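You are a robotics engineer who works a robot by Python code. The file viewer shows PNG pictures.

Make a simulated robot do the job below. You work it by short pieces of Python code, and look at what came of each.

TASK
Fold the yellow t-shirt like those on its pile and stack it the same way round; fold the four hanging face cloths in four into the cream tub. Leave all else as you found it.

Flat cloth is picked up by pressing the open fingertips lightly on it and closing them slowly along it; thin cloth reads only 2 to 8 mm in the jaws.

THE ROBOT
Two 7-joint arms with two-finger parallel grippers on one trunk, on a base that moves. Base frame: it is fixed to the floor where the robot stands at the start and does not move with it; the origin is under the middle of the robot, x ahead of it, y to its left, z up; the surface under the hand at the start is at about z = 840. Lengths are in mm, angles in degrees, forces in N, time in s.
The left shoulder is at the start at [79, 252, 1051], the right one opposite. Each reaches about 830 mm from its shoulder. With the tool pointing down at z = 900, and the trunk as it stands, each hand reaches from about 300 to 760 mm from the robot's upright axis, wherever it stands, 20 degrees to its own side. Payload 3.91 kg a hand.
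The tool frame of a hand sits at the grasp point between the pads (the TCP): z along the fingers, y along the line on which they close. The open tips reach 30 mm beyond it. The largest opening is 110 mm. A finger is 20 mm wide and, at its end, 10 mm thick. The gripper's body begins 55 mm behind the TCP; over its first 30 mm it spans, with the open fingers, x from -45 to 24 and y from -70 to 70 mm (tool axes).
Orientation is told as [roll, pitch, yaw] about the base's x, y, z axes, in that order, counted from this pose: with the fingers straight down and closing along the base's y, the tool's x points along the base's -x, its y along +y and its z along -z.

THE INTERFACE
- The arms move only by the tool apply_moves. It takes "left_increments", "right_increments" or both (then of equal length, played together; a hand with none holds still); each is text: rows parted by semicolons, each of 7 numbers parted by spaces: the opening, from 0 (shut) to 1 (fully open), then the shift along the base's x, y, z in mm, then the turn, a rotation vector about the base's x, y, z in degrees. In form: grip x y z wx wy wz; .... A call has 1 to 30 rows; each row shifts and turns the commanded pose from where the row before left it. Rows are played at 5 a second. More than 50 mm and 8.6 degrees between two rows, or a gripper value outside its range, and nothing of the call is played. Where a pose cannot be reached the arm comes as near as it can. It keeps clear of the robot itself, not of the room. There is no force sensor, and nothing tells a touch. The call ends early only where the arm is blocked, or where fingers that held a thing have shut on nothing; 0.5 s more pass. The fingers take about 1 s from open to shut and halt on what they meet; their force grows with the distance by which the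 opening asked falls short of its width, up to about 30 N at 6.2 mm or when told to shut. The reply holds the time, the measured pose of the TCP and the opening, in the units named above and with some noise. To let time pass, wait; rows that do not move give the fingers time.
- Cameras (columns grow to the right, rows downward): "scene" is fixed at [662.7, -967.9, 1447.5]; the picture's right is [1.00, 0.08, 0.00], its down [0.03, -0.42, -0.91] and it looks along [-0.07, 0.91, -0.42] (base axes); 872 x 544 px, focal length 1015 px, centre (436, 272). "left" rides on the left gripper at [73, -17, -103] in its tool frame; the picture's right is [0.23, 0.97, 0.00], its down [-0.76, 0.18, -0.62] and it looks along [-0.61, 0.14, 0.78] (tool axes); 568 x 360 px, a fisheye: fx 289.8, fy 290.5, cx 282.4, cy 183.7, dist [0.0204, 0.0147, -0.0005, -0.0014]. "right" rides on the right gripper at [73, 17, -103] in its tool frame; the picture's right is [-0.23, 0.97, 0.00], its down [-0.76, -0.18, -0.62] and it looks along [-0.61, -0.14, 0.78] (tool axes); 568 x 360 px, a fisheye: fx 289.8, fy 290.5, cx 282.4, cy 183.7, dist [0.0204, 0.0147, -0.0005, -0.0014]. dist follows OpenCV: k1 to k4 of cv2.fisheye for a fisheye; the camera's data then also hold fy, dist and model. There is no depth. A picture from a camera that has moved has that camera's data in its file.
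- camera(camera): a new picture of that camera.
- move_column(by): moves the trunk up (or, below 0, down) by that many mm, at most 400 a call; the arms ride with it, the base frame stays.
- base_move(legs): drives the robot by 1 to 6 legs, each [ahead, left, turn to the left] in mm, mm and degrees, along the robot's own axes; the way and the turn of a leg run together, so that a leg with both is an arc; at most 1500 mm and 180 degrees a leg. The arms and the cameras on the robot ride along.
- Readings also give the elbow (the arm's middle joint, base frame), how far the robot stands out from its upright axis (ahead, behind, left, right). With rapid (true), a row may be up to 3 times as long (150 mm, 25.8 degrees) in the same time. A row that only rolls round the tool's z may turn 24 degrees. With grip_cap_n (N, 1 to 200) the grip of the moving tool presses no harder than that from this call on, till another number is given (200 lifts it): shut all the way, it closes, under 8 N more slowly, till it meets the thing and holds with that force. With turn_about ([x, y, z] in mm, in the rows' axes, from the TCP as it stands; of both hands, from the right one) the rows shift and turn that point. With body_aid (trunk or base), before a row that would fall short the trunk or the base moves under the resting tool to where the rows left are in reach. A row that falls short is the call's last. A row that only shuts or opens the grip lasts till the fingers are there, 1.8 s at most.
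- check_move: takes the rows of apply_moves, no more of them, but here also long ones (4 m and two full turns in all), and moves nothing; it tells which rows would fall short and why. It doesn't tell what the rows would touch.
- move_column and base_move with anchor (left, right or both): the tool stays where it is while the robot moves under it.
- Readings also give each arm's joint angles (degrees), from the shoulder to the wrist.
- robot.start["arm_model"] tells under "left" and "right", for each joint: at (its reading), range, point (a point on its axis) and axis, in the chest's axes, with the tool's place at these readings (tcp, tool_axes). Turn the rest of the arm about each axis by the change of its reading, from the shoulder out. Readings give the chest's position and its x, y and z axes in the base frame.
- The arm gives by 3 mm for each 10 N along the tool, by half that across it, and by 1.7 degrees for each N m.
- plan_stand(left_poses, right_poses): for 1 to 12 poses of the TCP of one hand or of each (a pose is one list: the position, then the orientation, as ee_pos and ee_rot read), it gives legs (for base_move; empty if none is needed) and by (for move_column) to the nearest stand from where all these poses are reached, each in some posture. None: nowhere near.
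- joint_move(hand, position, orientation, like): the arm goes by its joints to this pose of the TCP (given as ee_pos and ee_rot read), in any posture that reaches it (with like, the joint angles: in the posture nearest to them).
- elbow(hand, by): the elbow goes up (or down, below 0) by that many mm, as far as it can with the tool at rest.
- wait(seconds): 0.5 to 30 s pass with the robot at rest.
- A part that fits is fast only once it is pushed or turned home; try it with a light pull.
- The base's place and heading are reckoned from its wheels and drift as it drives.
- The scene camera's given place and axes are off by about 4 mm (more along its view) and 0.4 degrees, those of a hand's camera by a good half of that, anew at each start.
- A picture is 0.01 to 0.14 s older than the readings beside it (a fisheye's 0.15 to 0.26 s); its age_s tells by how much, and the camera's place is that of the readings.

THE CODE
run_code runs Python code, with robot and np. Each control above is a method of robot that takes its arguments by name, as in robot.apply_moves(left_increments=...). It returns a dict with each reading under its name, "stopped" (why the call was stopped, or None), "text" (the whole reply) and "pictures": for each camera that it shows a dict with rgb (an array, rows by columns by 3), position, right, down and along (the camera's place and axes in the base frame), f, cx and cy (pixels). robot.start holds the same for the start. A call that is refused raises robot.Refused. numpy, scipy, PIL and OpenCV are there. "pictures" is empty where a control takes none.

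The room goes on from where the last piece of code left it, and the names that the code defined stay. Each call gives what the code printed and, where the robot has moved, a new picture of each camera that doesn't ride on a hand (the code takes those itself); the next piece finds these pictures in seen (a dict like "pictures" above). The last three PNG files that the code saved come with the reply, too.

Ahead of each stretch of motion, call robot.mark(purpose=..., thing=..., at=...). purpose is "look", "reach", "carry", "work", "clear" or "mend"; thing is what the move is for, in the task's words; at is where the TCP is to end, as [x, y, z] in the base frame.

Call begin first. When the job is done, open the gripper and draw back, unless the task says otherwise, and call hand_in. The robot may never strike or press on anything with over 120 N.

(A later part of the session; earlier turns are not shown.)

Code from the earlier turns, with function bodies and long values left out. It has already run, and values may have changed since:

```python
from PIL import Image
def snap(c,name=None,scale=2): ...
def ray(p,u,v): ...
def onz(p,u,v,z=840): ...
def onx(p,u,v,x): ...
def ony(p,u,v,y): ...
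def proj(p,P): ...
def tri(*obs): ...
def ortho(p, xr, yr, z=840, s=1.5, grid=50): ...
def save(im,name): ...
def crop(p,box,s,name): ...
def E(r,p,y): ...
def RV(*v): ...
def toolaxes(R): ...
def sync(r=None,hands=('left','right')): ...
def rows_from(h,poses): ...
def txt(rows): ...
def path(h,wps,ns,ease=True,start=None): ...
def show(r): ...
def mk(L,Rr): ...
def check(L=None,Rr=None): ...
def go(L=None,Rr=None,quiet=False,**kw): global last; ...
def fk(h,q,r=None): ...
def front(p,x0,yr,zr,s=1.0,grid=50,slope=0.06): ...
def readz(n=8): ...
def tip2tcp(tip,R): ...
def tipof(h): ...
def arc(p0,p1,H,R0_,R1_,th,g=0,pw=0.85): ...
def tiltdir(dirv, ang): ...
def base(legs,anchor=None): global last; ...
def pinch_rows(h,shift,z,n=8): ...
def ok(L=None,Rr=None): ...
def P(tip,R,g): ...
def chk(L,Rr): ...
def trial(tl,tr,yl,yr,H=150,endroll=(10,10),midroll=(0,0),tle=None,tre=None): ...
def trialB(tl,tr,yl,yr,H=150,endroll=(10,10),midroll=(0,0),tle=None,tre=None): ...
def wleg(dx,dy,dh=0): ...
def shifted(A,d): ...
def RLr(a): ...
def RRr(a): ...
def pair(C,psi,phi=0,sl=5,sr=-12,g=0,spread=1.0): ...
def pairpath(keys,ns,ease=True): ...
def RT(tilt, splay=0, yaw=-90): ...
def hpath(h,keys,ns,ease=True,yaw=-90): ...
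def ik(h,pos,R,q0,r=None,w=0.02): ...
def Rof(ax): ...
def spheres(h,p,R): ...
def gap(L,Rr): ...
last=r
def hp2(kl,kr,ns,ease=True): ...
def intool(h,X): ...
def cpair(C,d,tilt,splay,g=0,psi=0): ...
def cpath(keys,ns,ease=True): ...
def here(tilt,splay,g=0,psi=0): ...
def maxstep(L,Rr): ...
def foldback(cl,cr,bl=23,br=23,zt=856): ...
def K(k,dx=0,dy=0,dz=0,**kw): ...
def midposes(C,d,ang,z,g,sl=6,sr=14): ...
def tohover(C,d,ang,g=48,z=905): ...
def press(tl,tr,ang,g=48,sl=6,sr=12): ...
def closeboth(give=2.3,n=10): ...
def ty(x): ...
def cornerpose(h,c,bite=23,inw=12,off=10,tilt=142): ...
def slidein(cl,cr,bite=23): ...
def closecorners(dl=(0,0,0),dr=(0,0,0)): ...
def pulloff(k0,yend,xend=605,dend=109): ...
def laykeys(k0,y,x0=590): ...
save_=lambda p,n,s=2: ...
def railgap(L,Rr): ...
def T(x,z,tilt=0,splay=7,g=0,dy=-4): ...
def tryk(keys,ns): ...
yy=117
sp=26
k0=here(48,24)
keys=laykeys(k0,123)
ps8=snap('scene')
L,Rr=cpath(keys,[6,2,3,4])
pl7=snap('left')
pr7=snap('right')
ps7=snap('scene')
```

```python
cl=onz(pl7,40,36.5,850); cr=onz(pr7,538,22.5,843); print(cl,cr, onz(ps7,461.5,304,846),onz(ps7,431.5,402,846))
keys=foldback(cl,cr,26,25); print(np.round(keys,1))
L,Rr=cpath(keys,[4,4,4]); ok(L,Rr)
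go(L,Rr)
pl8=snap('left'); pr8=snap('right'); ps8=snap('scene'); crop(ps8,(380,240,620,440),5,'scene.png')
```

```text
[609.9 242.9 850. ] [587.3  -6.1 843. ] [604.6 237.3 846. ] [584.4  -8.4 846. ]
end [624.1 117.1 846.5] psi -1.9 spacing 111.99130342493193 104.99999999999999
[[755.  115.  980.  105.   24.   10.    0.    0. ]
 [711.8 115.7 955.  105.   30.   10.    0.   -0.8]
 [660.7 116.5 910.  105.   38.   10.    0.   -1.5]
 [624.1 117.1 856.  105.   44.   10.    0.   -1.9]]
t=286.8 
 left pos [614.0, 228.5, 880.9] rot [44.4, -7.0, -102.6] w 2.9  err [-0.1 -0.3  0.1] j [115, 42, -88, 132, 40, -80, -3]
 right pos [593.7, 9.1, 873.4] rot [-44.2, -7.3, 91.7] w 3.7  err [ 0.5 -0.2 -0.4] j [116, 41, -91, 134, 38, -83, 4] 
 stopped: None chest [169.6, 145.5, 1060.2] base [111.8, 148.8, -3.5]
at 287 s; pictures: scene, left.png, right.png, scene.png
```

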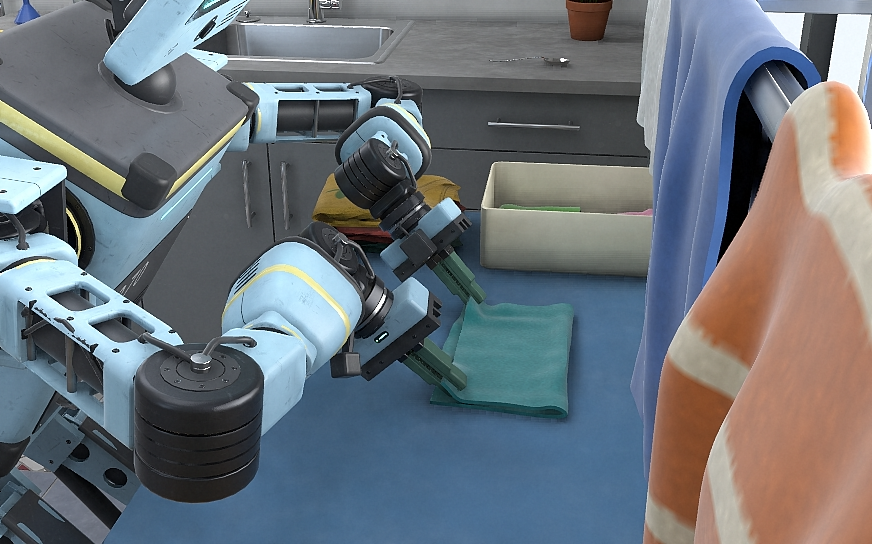

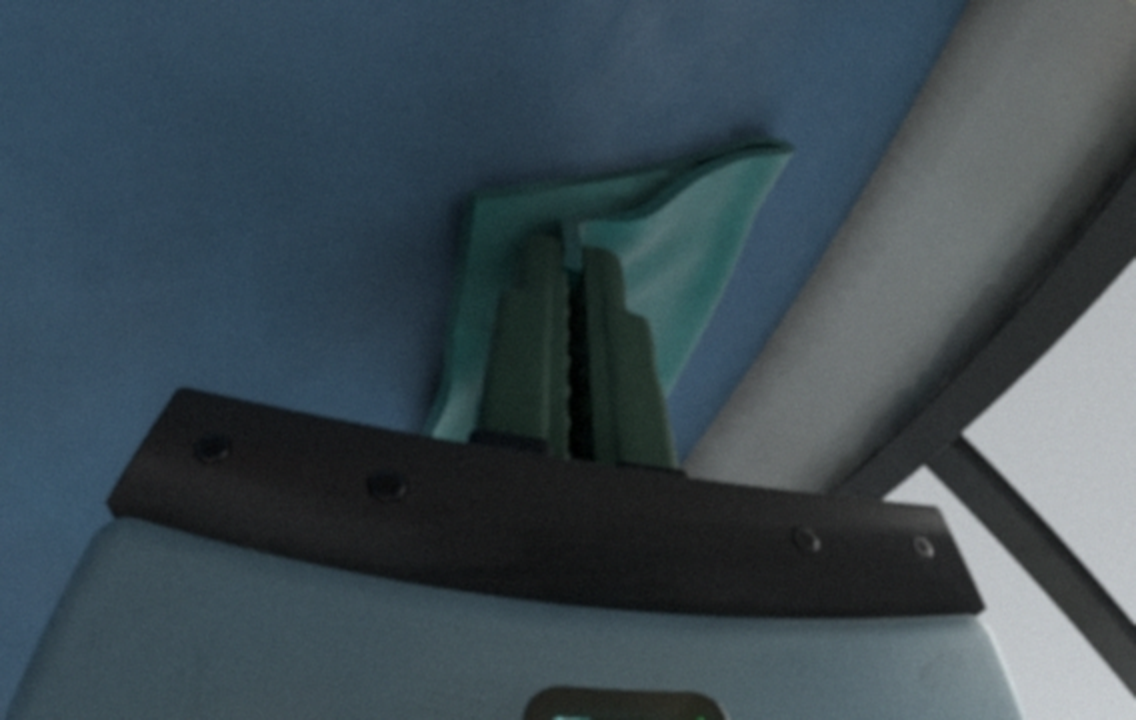

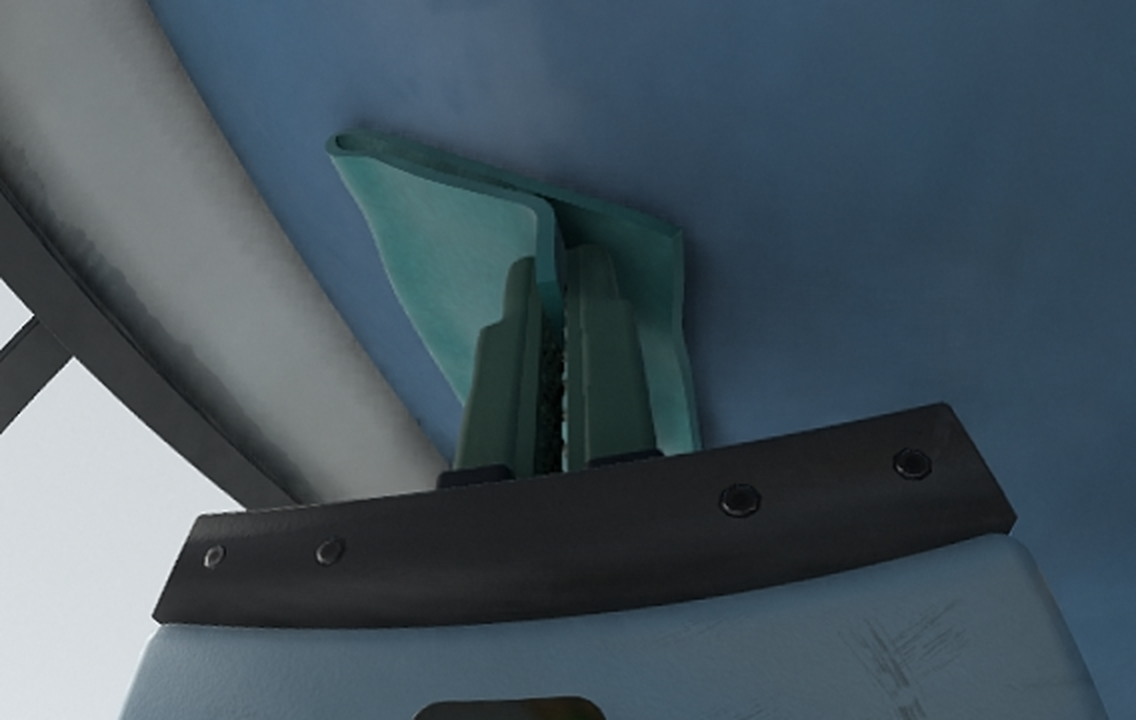

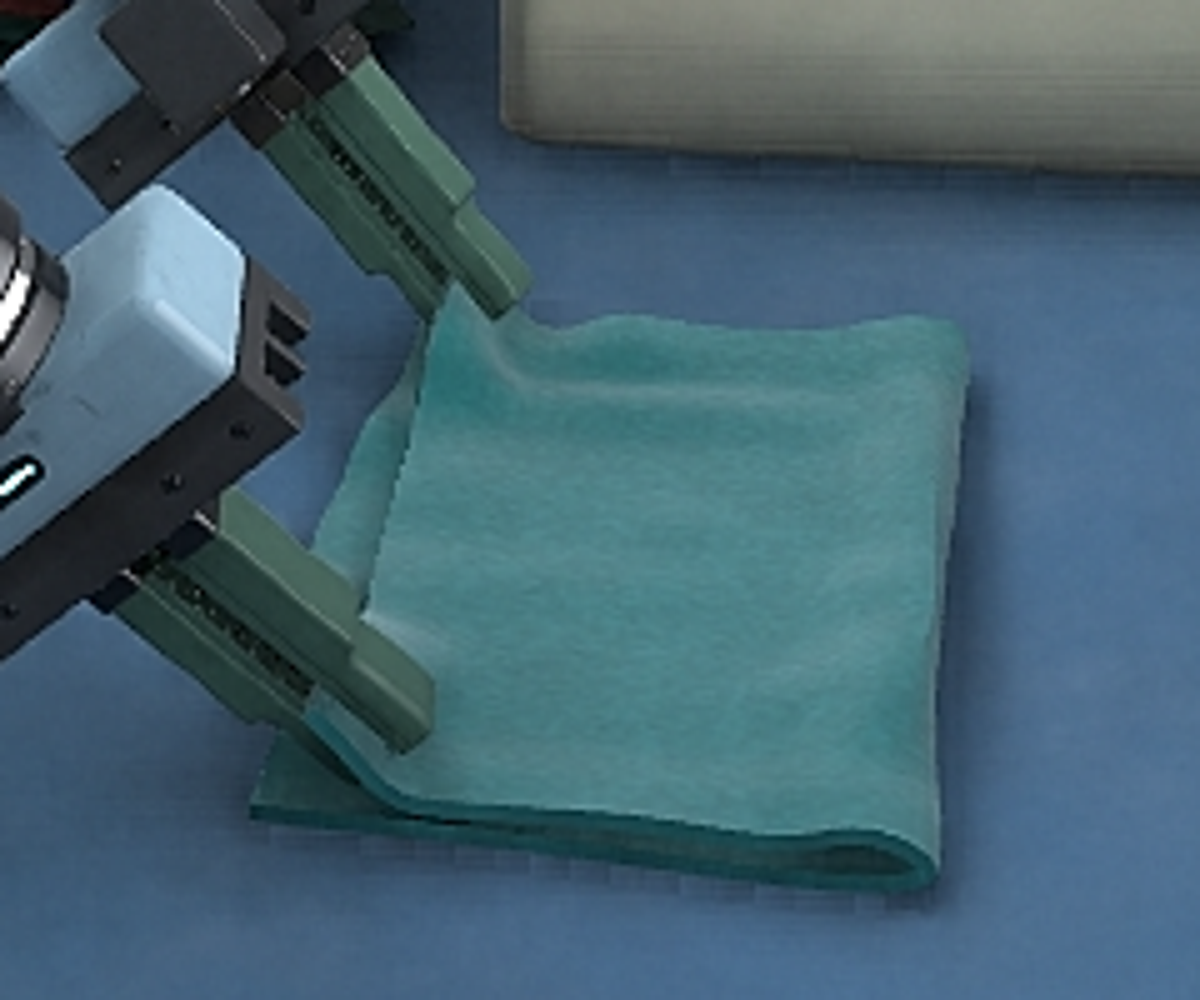

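```python
psi=keys[-1][7]
k0=here(44,10,0,psi)
L,Rr=cpath([k0,K(k0,-3,0,5,g=18),K(k0,-37,3,16,g=22,tilt=36)],[2,3],ease=False); ok(L,Rr)
robot.mark(purpose='clear',thing='teal face cloth',at=[float(v) for v in L[-1][0]])
go(L,Rr)
ps8=snap('scene'); pl8=snap('left'); pr8=snap('right')
Image.fromarray(ortho(ps8,(540,820),(-50,300),z=848,s=3)).save('o.png')
```

```text
t=288.3 
 left pos [580.4, 231.8, 899.0] rot [36.6, -8.1, -101.6] w 20.0  err [ 0.2  0.3 -0.4] j [118, 43, -84, 136, 53, -84, -2]
 right pos [559.3, 12.2, 891.9] rot [-36.6, -7.8, 90.6] w 20.0  err [-0.   0.2 -0.5] j [119, 41, -88, 137, 51, -86, 5] 
 stopped: None chest [169.6, 145.4, 1060.2] base [111.7, 148.8, -3.5]
at 288 s; pictures: scene, left.png, right.png, o.png
```

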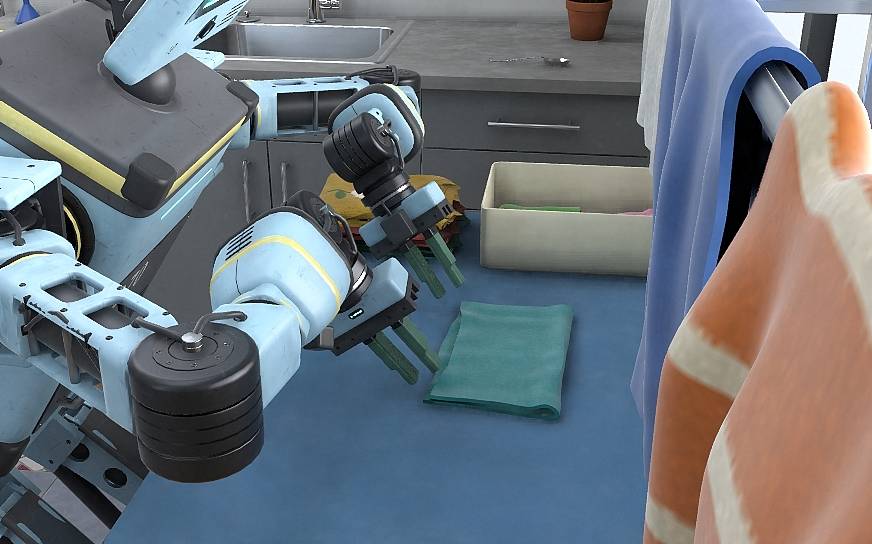

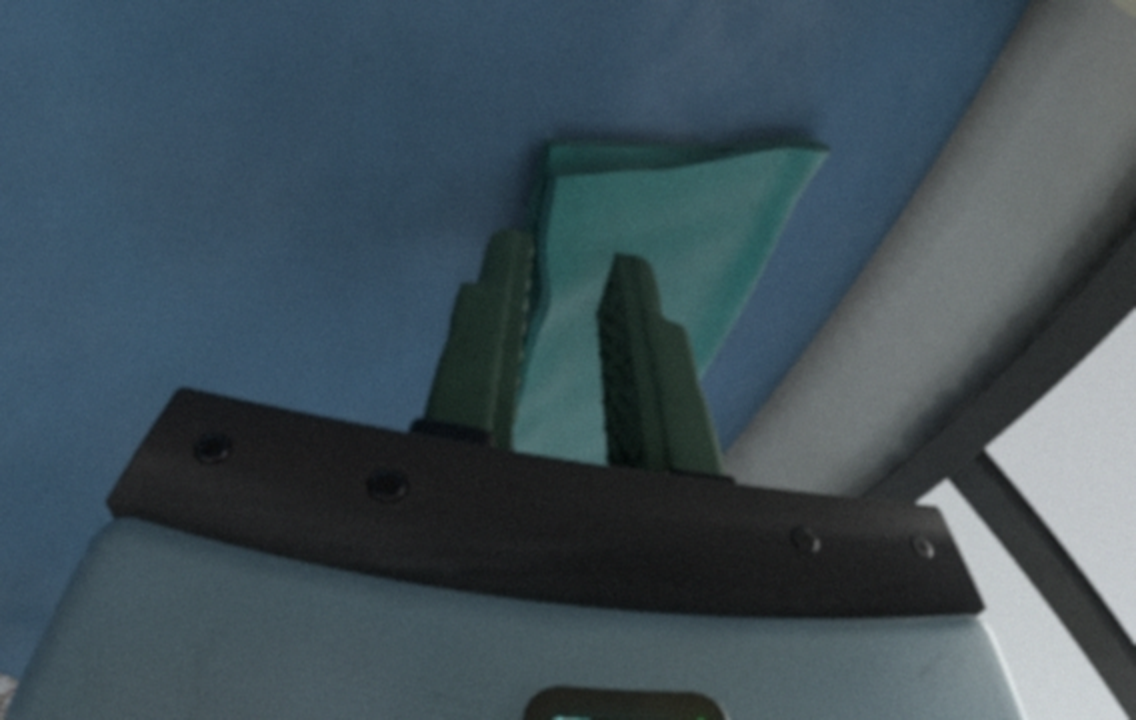

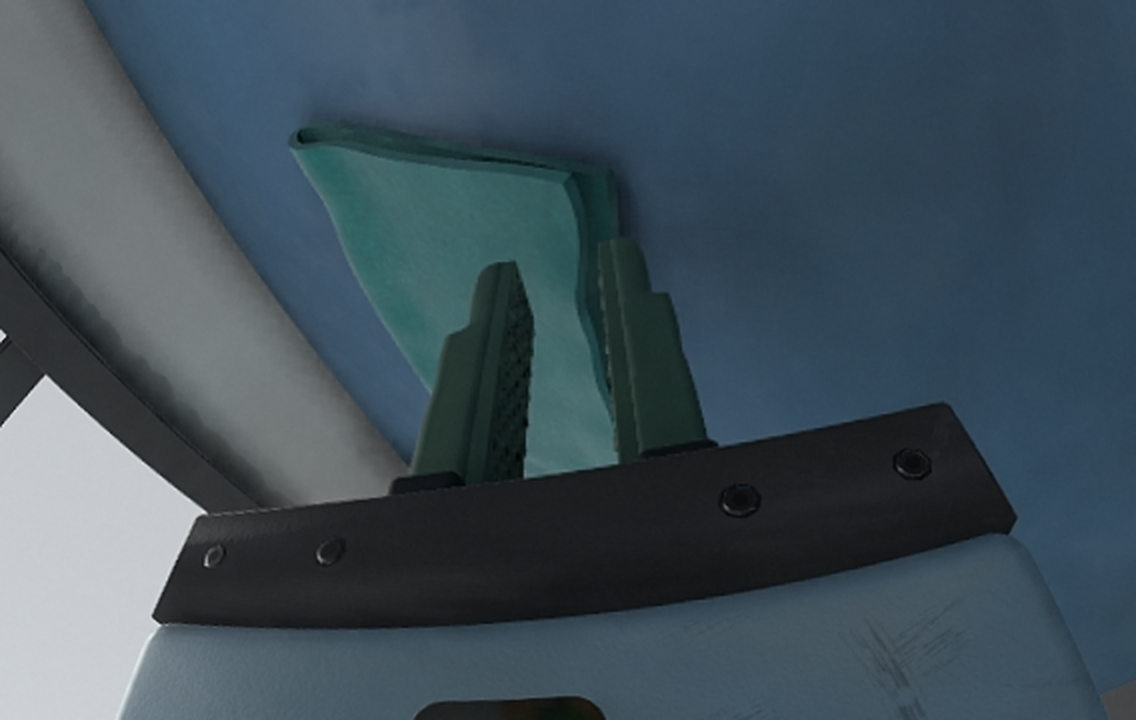

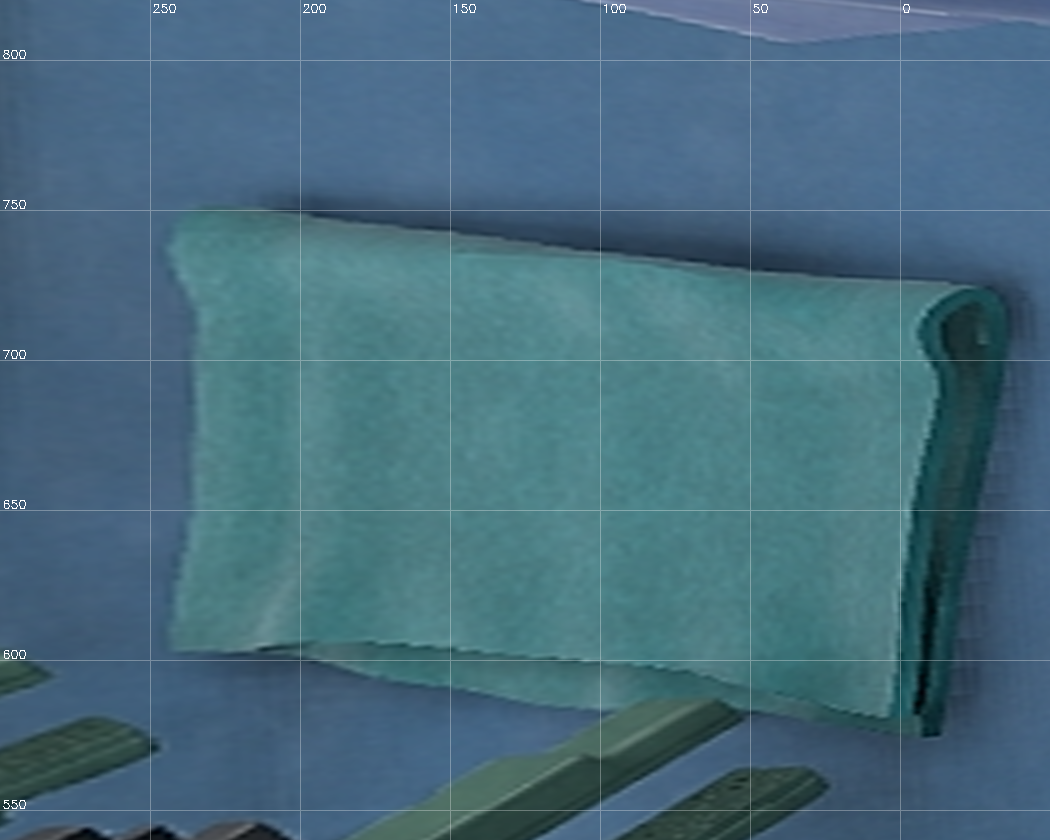

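```python
ang=-6.5
L,Rr=tohover((662,108),56,ang); ok(L,Rr); print(gap(L,Rr))
robot.mark(purpose='reach',thing='teal face cloth: middle line',at=[float(v) for v in L[-1][0]])
go(L,Rr)
pl7=snap('left'); pr7=snap('right')
a=ortho(pl7,(530,790),(-60,280),z=852,s=2.5); b=ortho(pr7,(530,790),(-60,280),z=845,s=2.5)
Image.fromarray(np.hstack([a,b])).save('o.png')
```

```text
[138. 131. 124. 116. 109. 101.  93.  84.  75.  65.  56.  49.  45.  44.]
t=291.6 
 left pos [720.4, 101.7, 938.2] rot [0.1, -5.8, 173.6] w 48.2  err [-0.4  0.4 -0.1] j [129, -5, -86, 42, 96, -101, -135]
 right pos [599.3, 115.2, 929.6] rot [0.1, -13.9, -6.5] w 48.4  err [ 0.2  0.  -1. ] j [125, 14, -81, 102, 80, -99, 89] 
 stopped: None chest [169.5, 145.6, 1060.3] base [111.7, 148.9, -3.5]
at 292 s; pictures: scene, left.png, right.png, o.png
```

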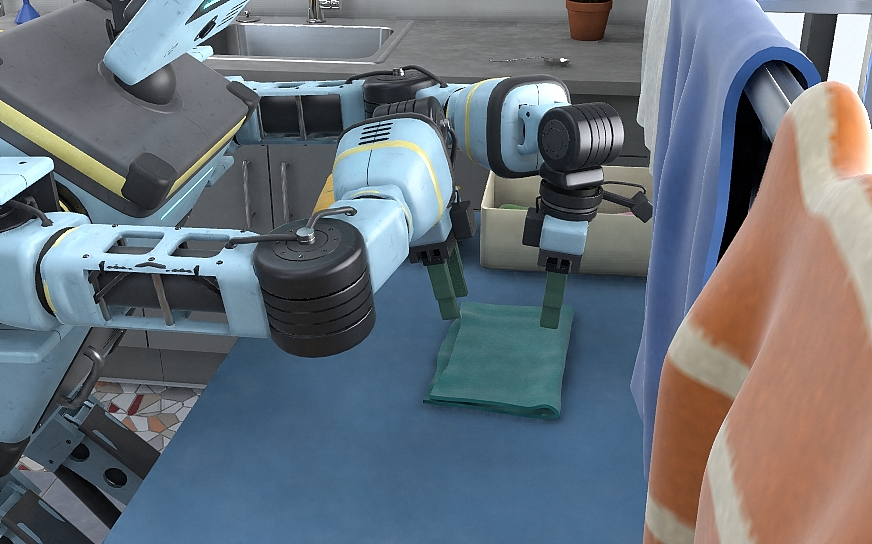

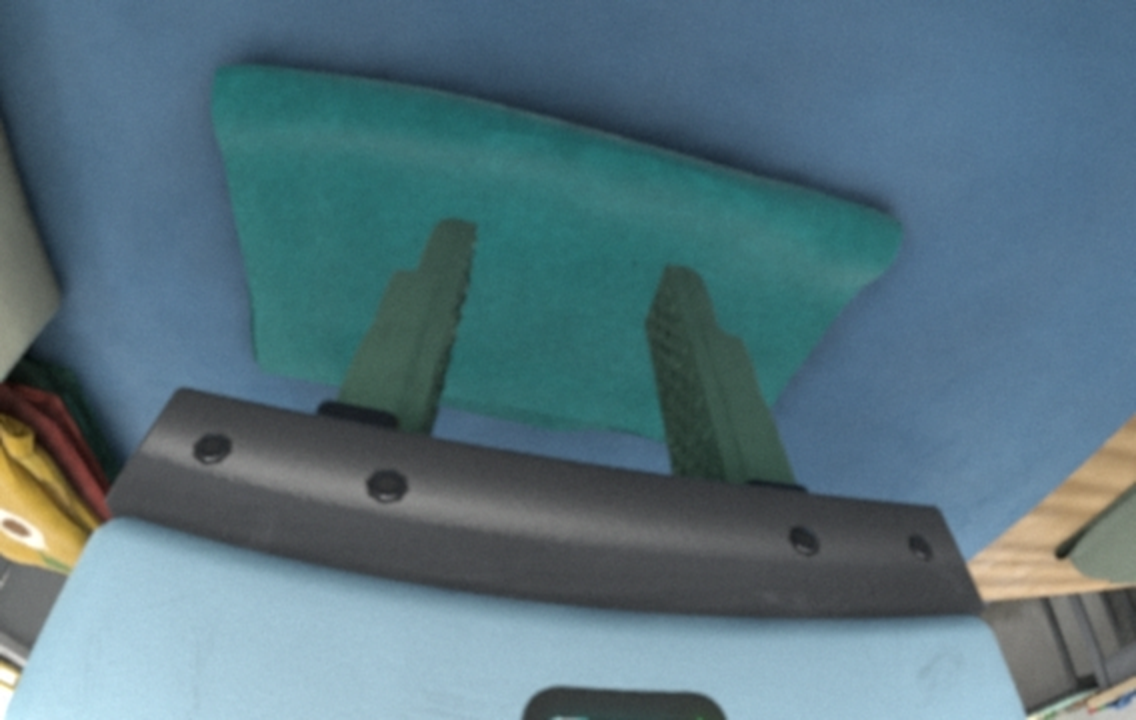

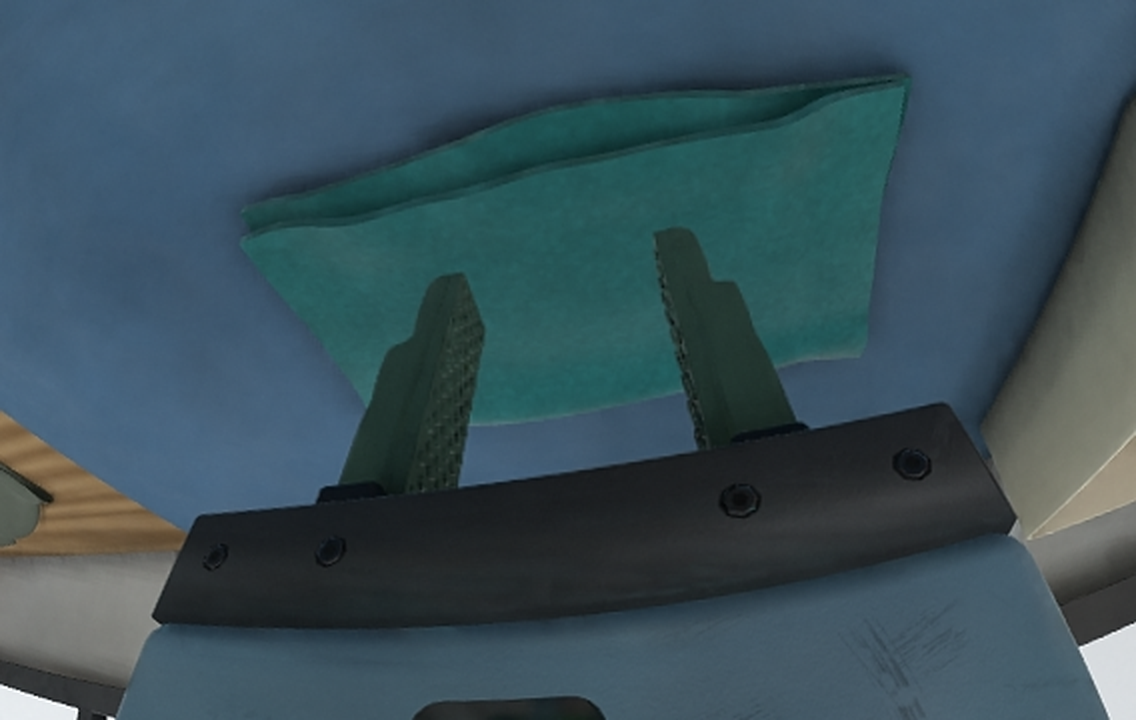

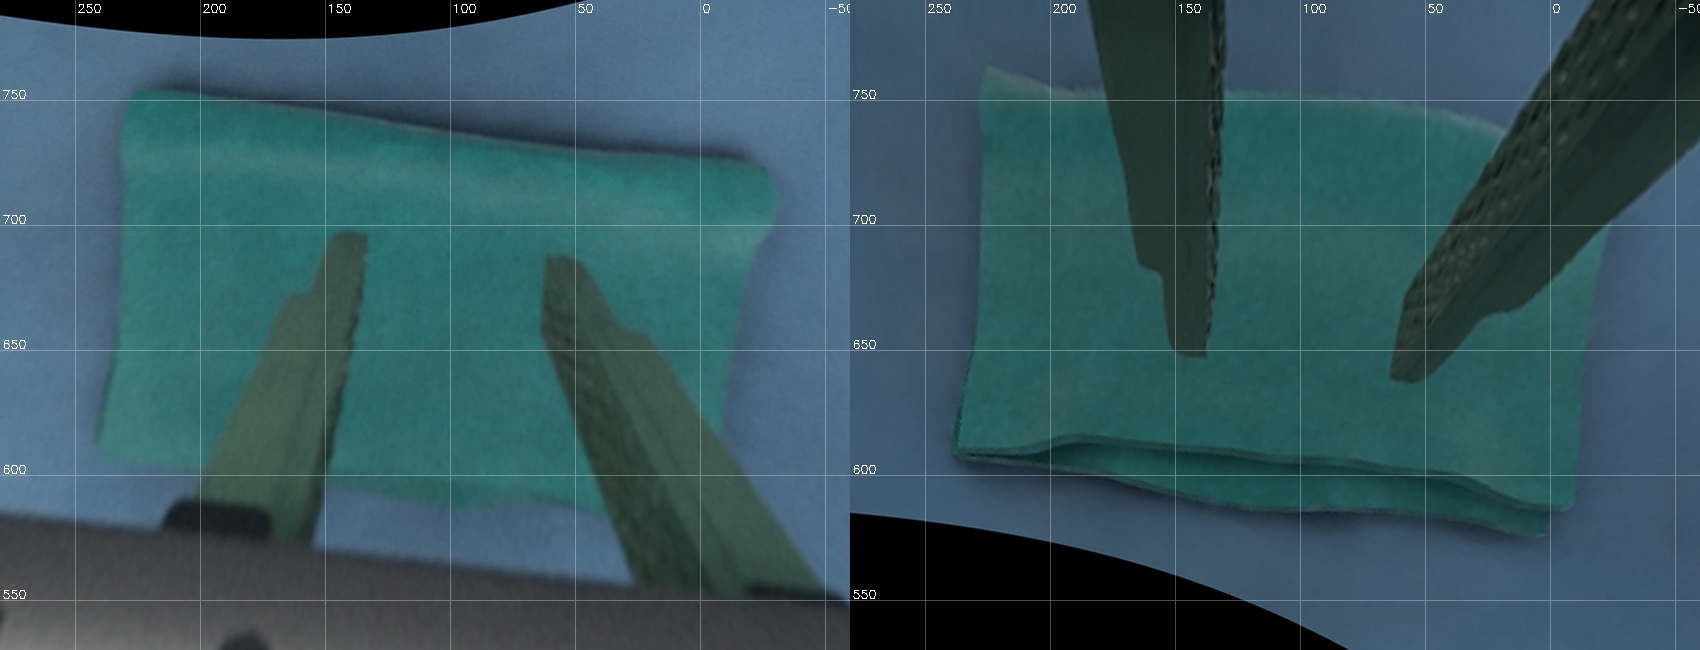

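```python
ang=-6.3
press((719,102.5,849),(610,114.5,842),ang)
closeboth()
pl8=snap('left'); pr8=snap('right')
```

```text
t=292.9 
 left pos [720.7, 101.0, 881.9] rot [0.3, -5.7, 173.5] w 47.7  err [-1.4 -1.2  3.1] j [124, -4, -86, 44, 92, -97, -134]
 right pos [604.2, 115.3, 873.3] rot [-0.1, -12.5, -6.4] w 48.4  err [0.4 0.1 2. ] j [119, 14, -84, 101, 75, -95, 88] 
 stopped: None chest [168.6, 145.2, 1060.5] base [111.7, 148.8, -3.5]
t=301.8 
 left pos [721.5, 101.7, 882.2] rot [0.2, -5.8, 173.6] w 5.3  err [-0.6 -0.5  2.6] j [124, -4, -86, 44, 92, -97, -135]
 right pos [604.6, 115.1, 873.0] rot [0.2, -12.4, -6.3] w 7.7  err [ 0.8 -0.1  2. ] j [119, 14, -84, 101, 75, -95, 88] 
 stopped: None chest [168.9, 145.3, 1060.4] base [111.8, 148.8, -3.5]
at 302 s; pictures: scene, left.png, right.png
```

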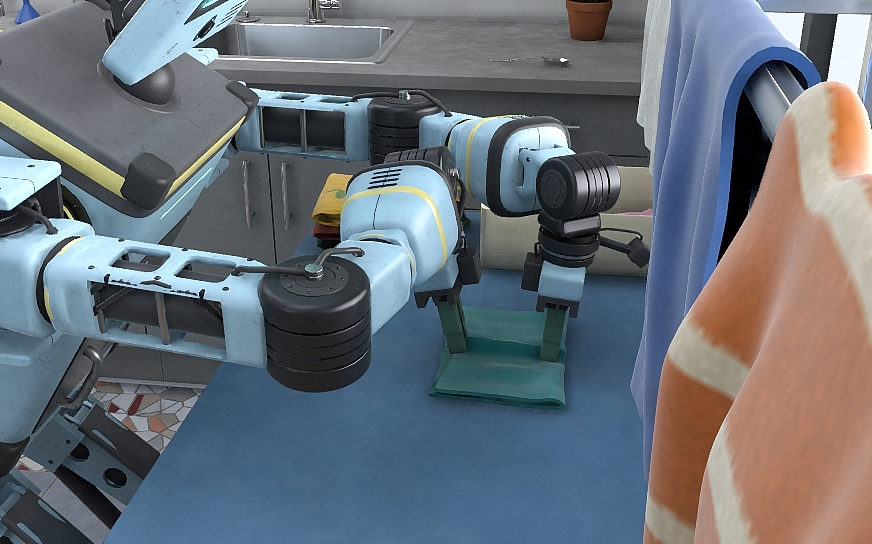

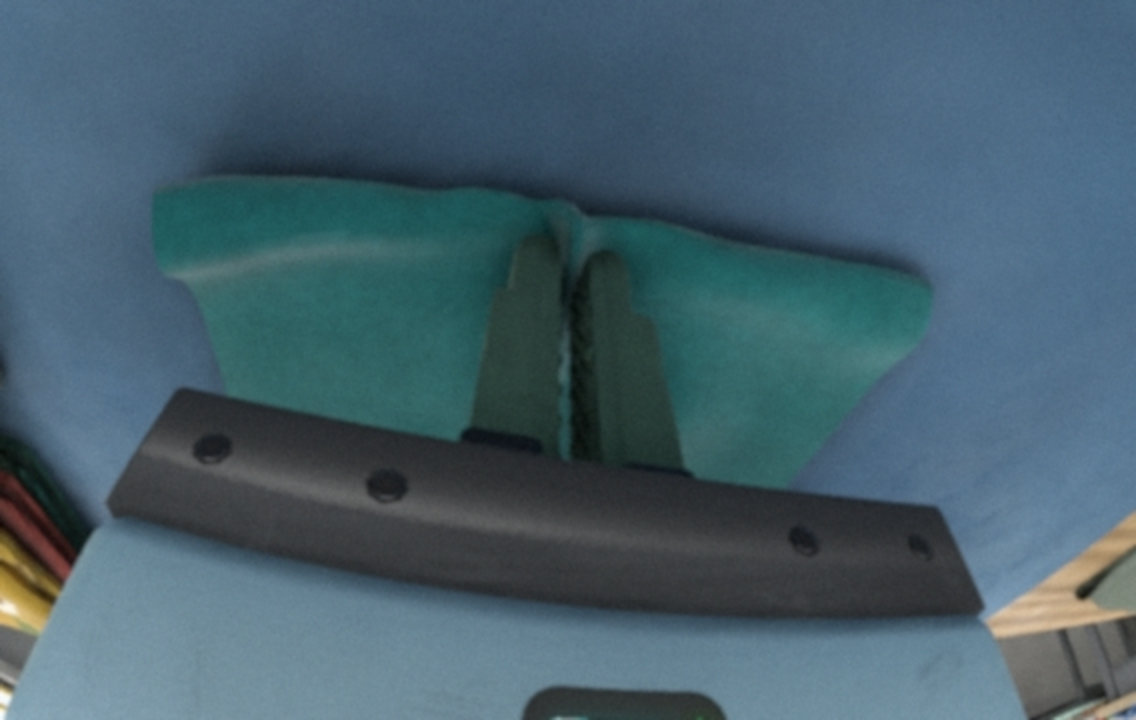

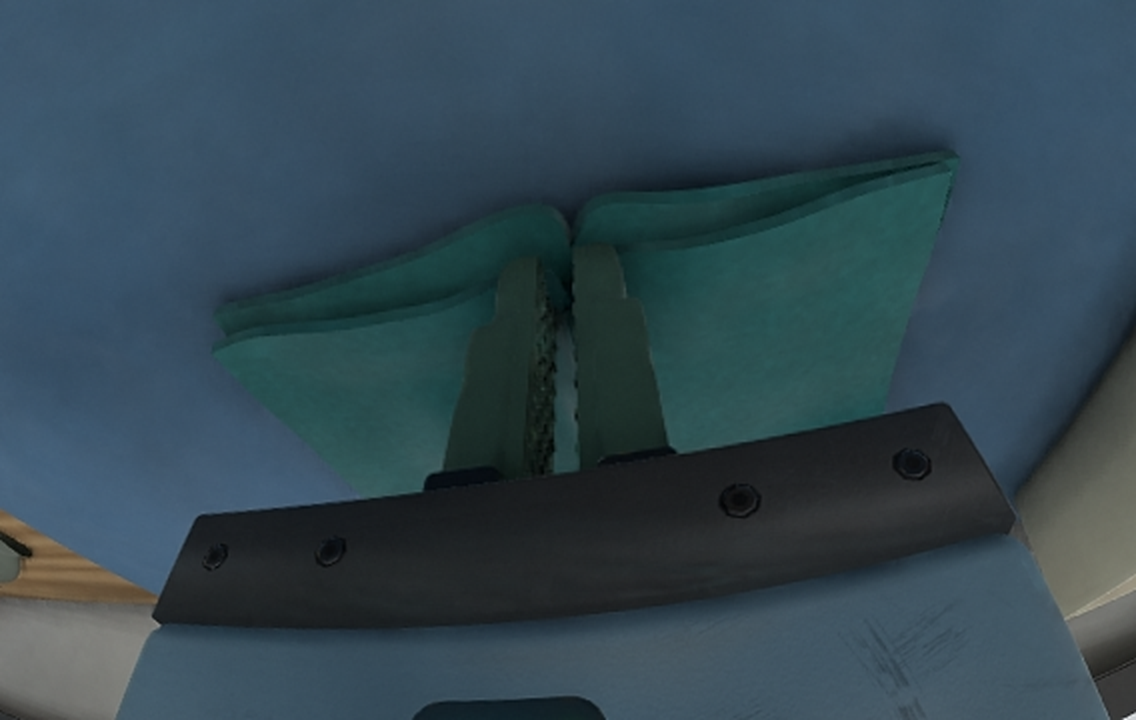

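```python
k0=here(0,9,0,-90+3.5+ang); d=k0[3]; print(np.round(k0,1))
L,Rr=cpath([k0,[660,113,950,d,0,9,0,-89]],[6]); ok(L,Rr); print(gap(L,Rr))
robot.mark(purpose='work',thing='teal face cloth: second fold',at=[float(v) for v in L[-1][0]])
go(L,Rr)
pl8=snap('left'); pr8=snap('right'); ps8=snap('scene'); crop(ps8,(380,220,640,440),5,'scene.png')
```

```text
[664.5 108.5 845.7  54.8   0.    9.    0.  -92.8]
[38. 38. 38. 38. 38. 38.]
t=303.5 
 left pos [718.5, 110.3, 983.1] rot [0.2, -8.9, 177.2] w 4.6  err [-1.  -0.1 -0. ] j [133, -7, -84, 34, 98, -108, -135]
 right pos [601.4, 115.4, 975.2] rot [-0.2, -9.0, -2.5] w 7.0  err [ 0.9 -0.2 -0.9] j [131, 14, -80, 96, 90, -100, 82] 
 stopped: None chest [169.5, 145.2, 1060.3] base [111.7, 148.8, -3.5]
at 304 s; pictures: scene, left.png, right.png, scene.png
```

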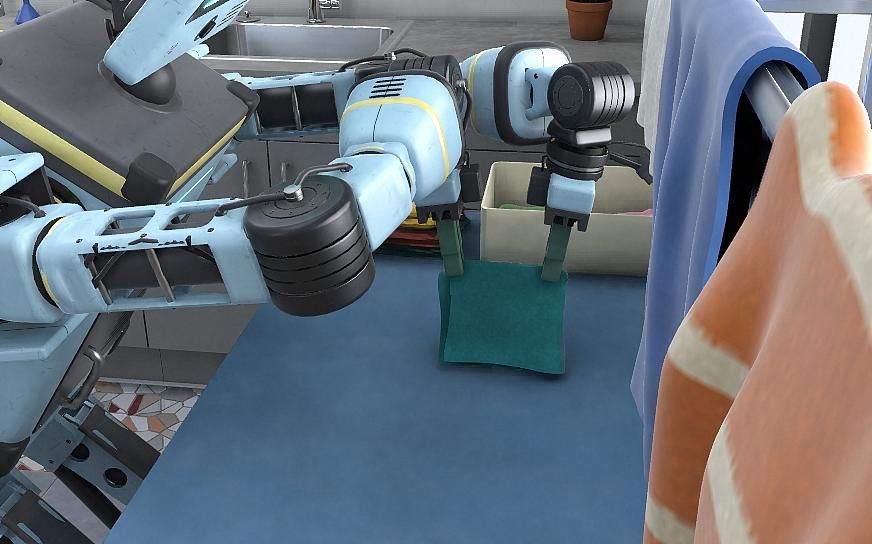

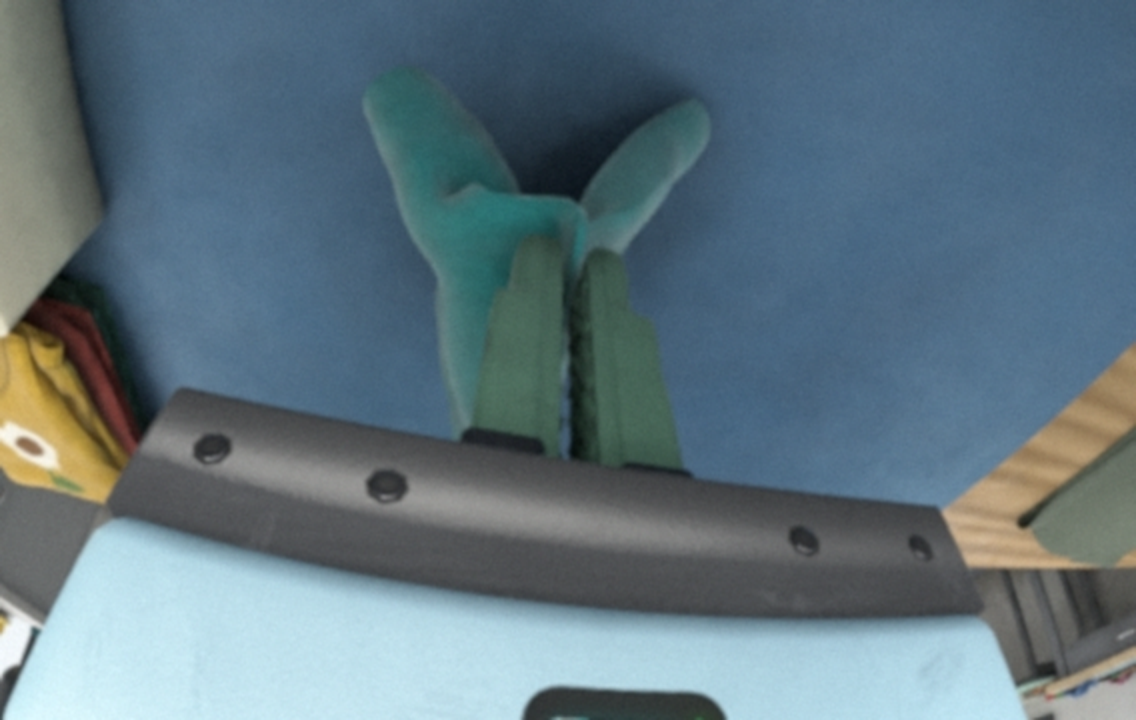

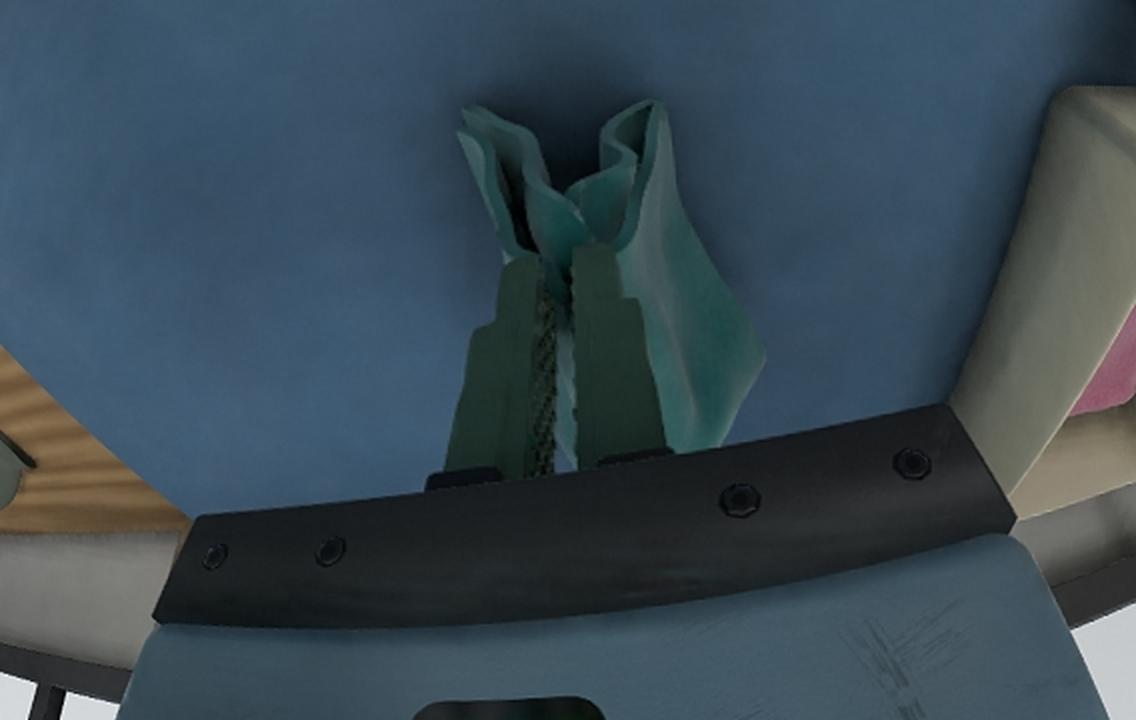

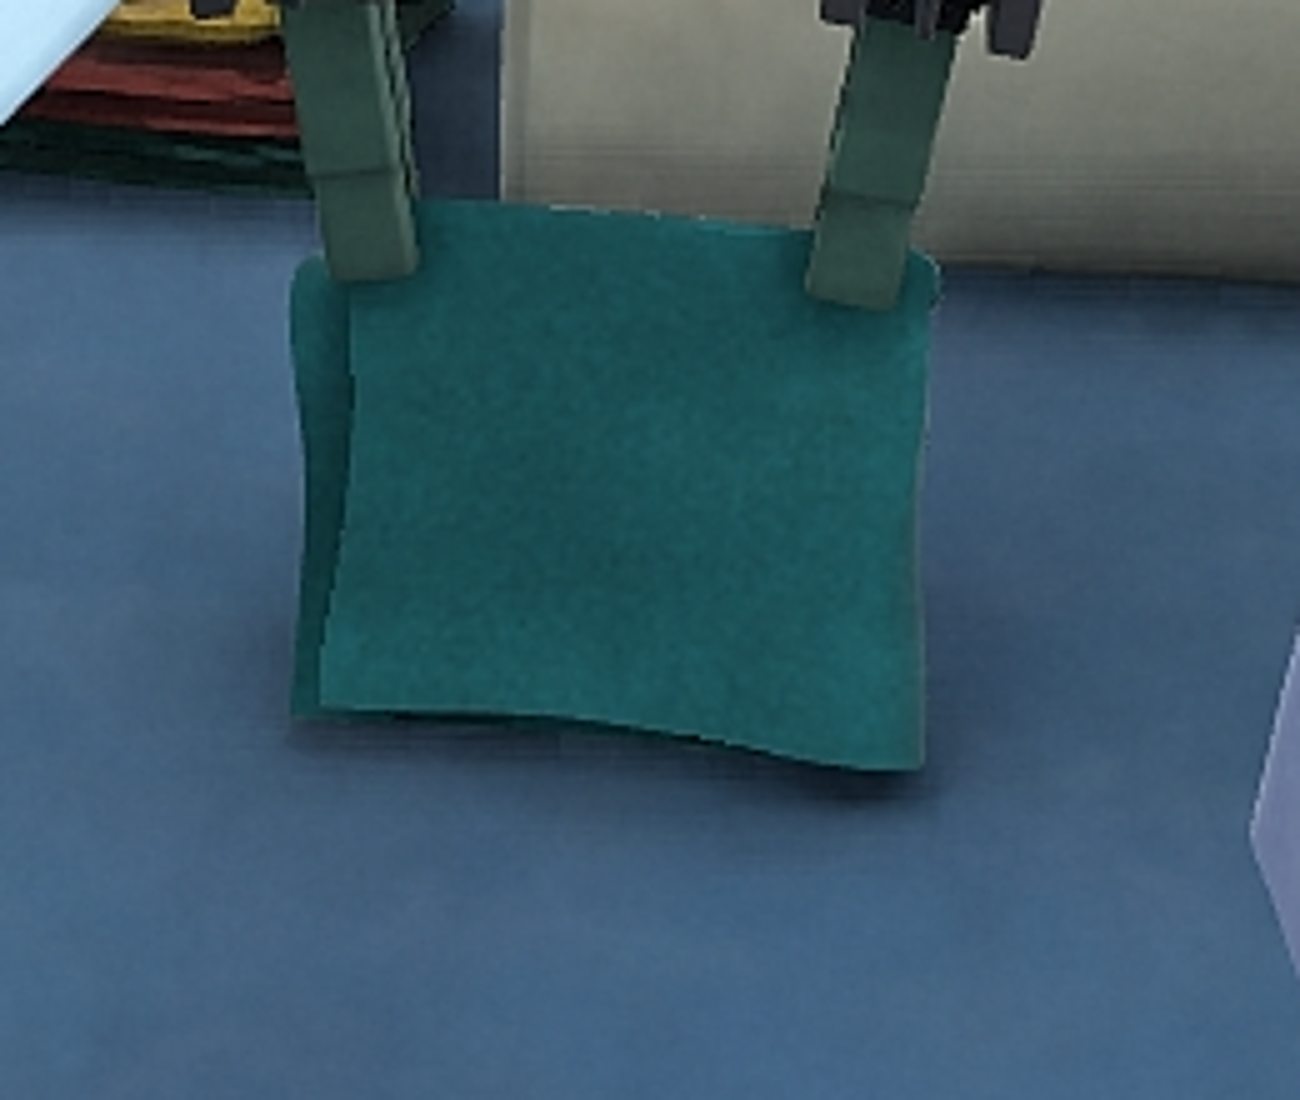

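```python
k0=here(0,9,0,-89); k0[3]=d
L,Rr=cpath([k0,[655,140,1018,d,2,10,0,-50],[650,165,1072,d,6,11,0,0]],[7,9]); ok(L,Rr); print(gap(L,Rr))
robot.mark(purpose='carry',thing='teal face cloth to the cream tub',at=[876,500,930])
go(L,Rr)
b=last['robot x, y, heading']; print(b)
base([wleg(138-b[0],398-b[1],-3.6-b[2])])
pl8=snap('left'); pr8=snap('right')
print(np.round(here(6,11),1))
a=ortho(pl8,(590,950),(300,600),z=938,s=2); b=ortho(pr8,(590,950),(300,600),z=935,s=2); c=ortho(pr8,(590,950),(300,600),z=858,s=2)
Image.fromarray(np.hstack([a,b,c])).save('o.png')
```

```text
[38. 39. 39. 40. 41. 41. 42. 42. 43. 43. 43. 44. 44. 45. 45. 45.]
t=307.8 
 left pos [650.9, 225.3, 1104.5] rot [5.8, -10.9, -94.7] w 4.4  err [ 0.3 -0.3 -0.3] j [144, 28, -79, 85, 108, -100, -28]
 right pos [644.4, 104.3, 1097.8] rot [-6.4, -10.8, 87.5] w 4.2  err [ 1.2 -0.4  0. ] j [139, 13, -71, 77, 99, -102, -21] 
 stopped: None chest [169.7, 145.2, 1060.2] base [111.8, 148.8, -3.5]
[111.8, 148.8, -3.5]
t=311.0 
 left pos [674.3, 470.8, 1104.8] rot [6.2, -10.9, -94.7] w 4.4  err [ 23.7 245.2   0. ] j [144, 28, -79, 85, 108, -99, -28]
 right pos [667.7, 349.5, 1096.9] rot [-6.4, -10.9, 87.8] w 4.2  err [ 24.5 244.8  -0.9] j [139, 13, -71, 78, 99, -102, -21] 
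 stopped: None chest [193.7, 390.7, 1060.2] base [133.4, 394.9, -3.5]
[ 674.2  410.  1071.6   55.     6.    11.     0.     0. ]
at 312 s; pictures: scene, left.png, right.png, o.png
```

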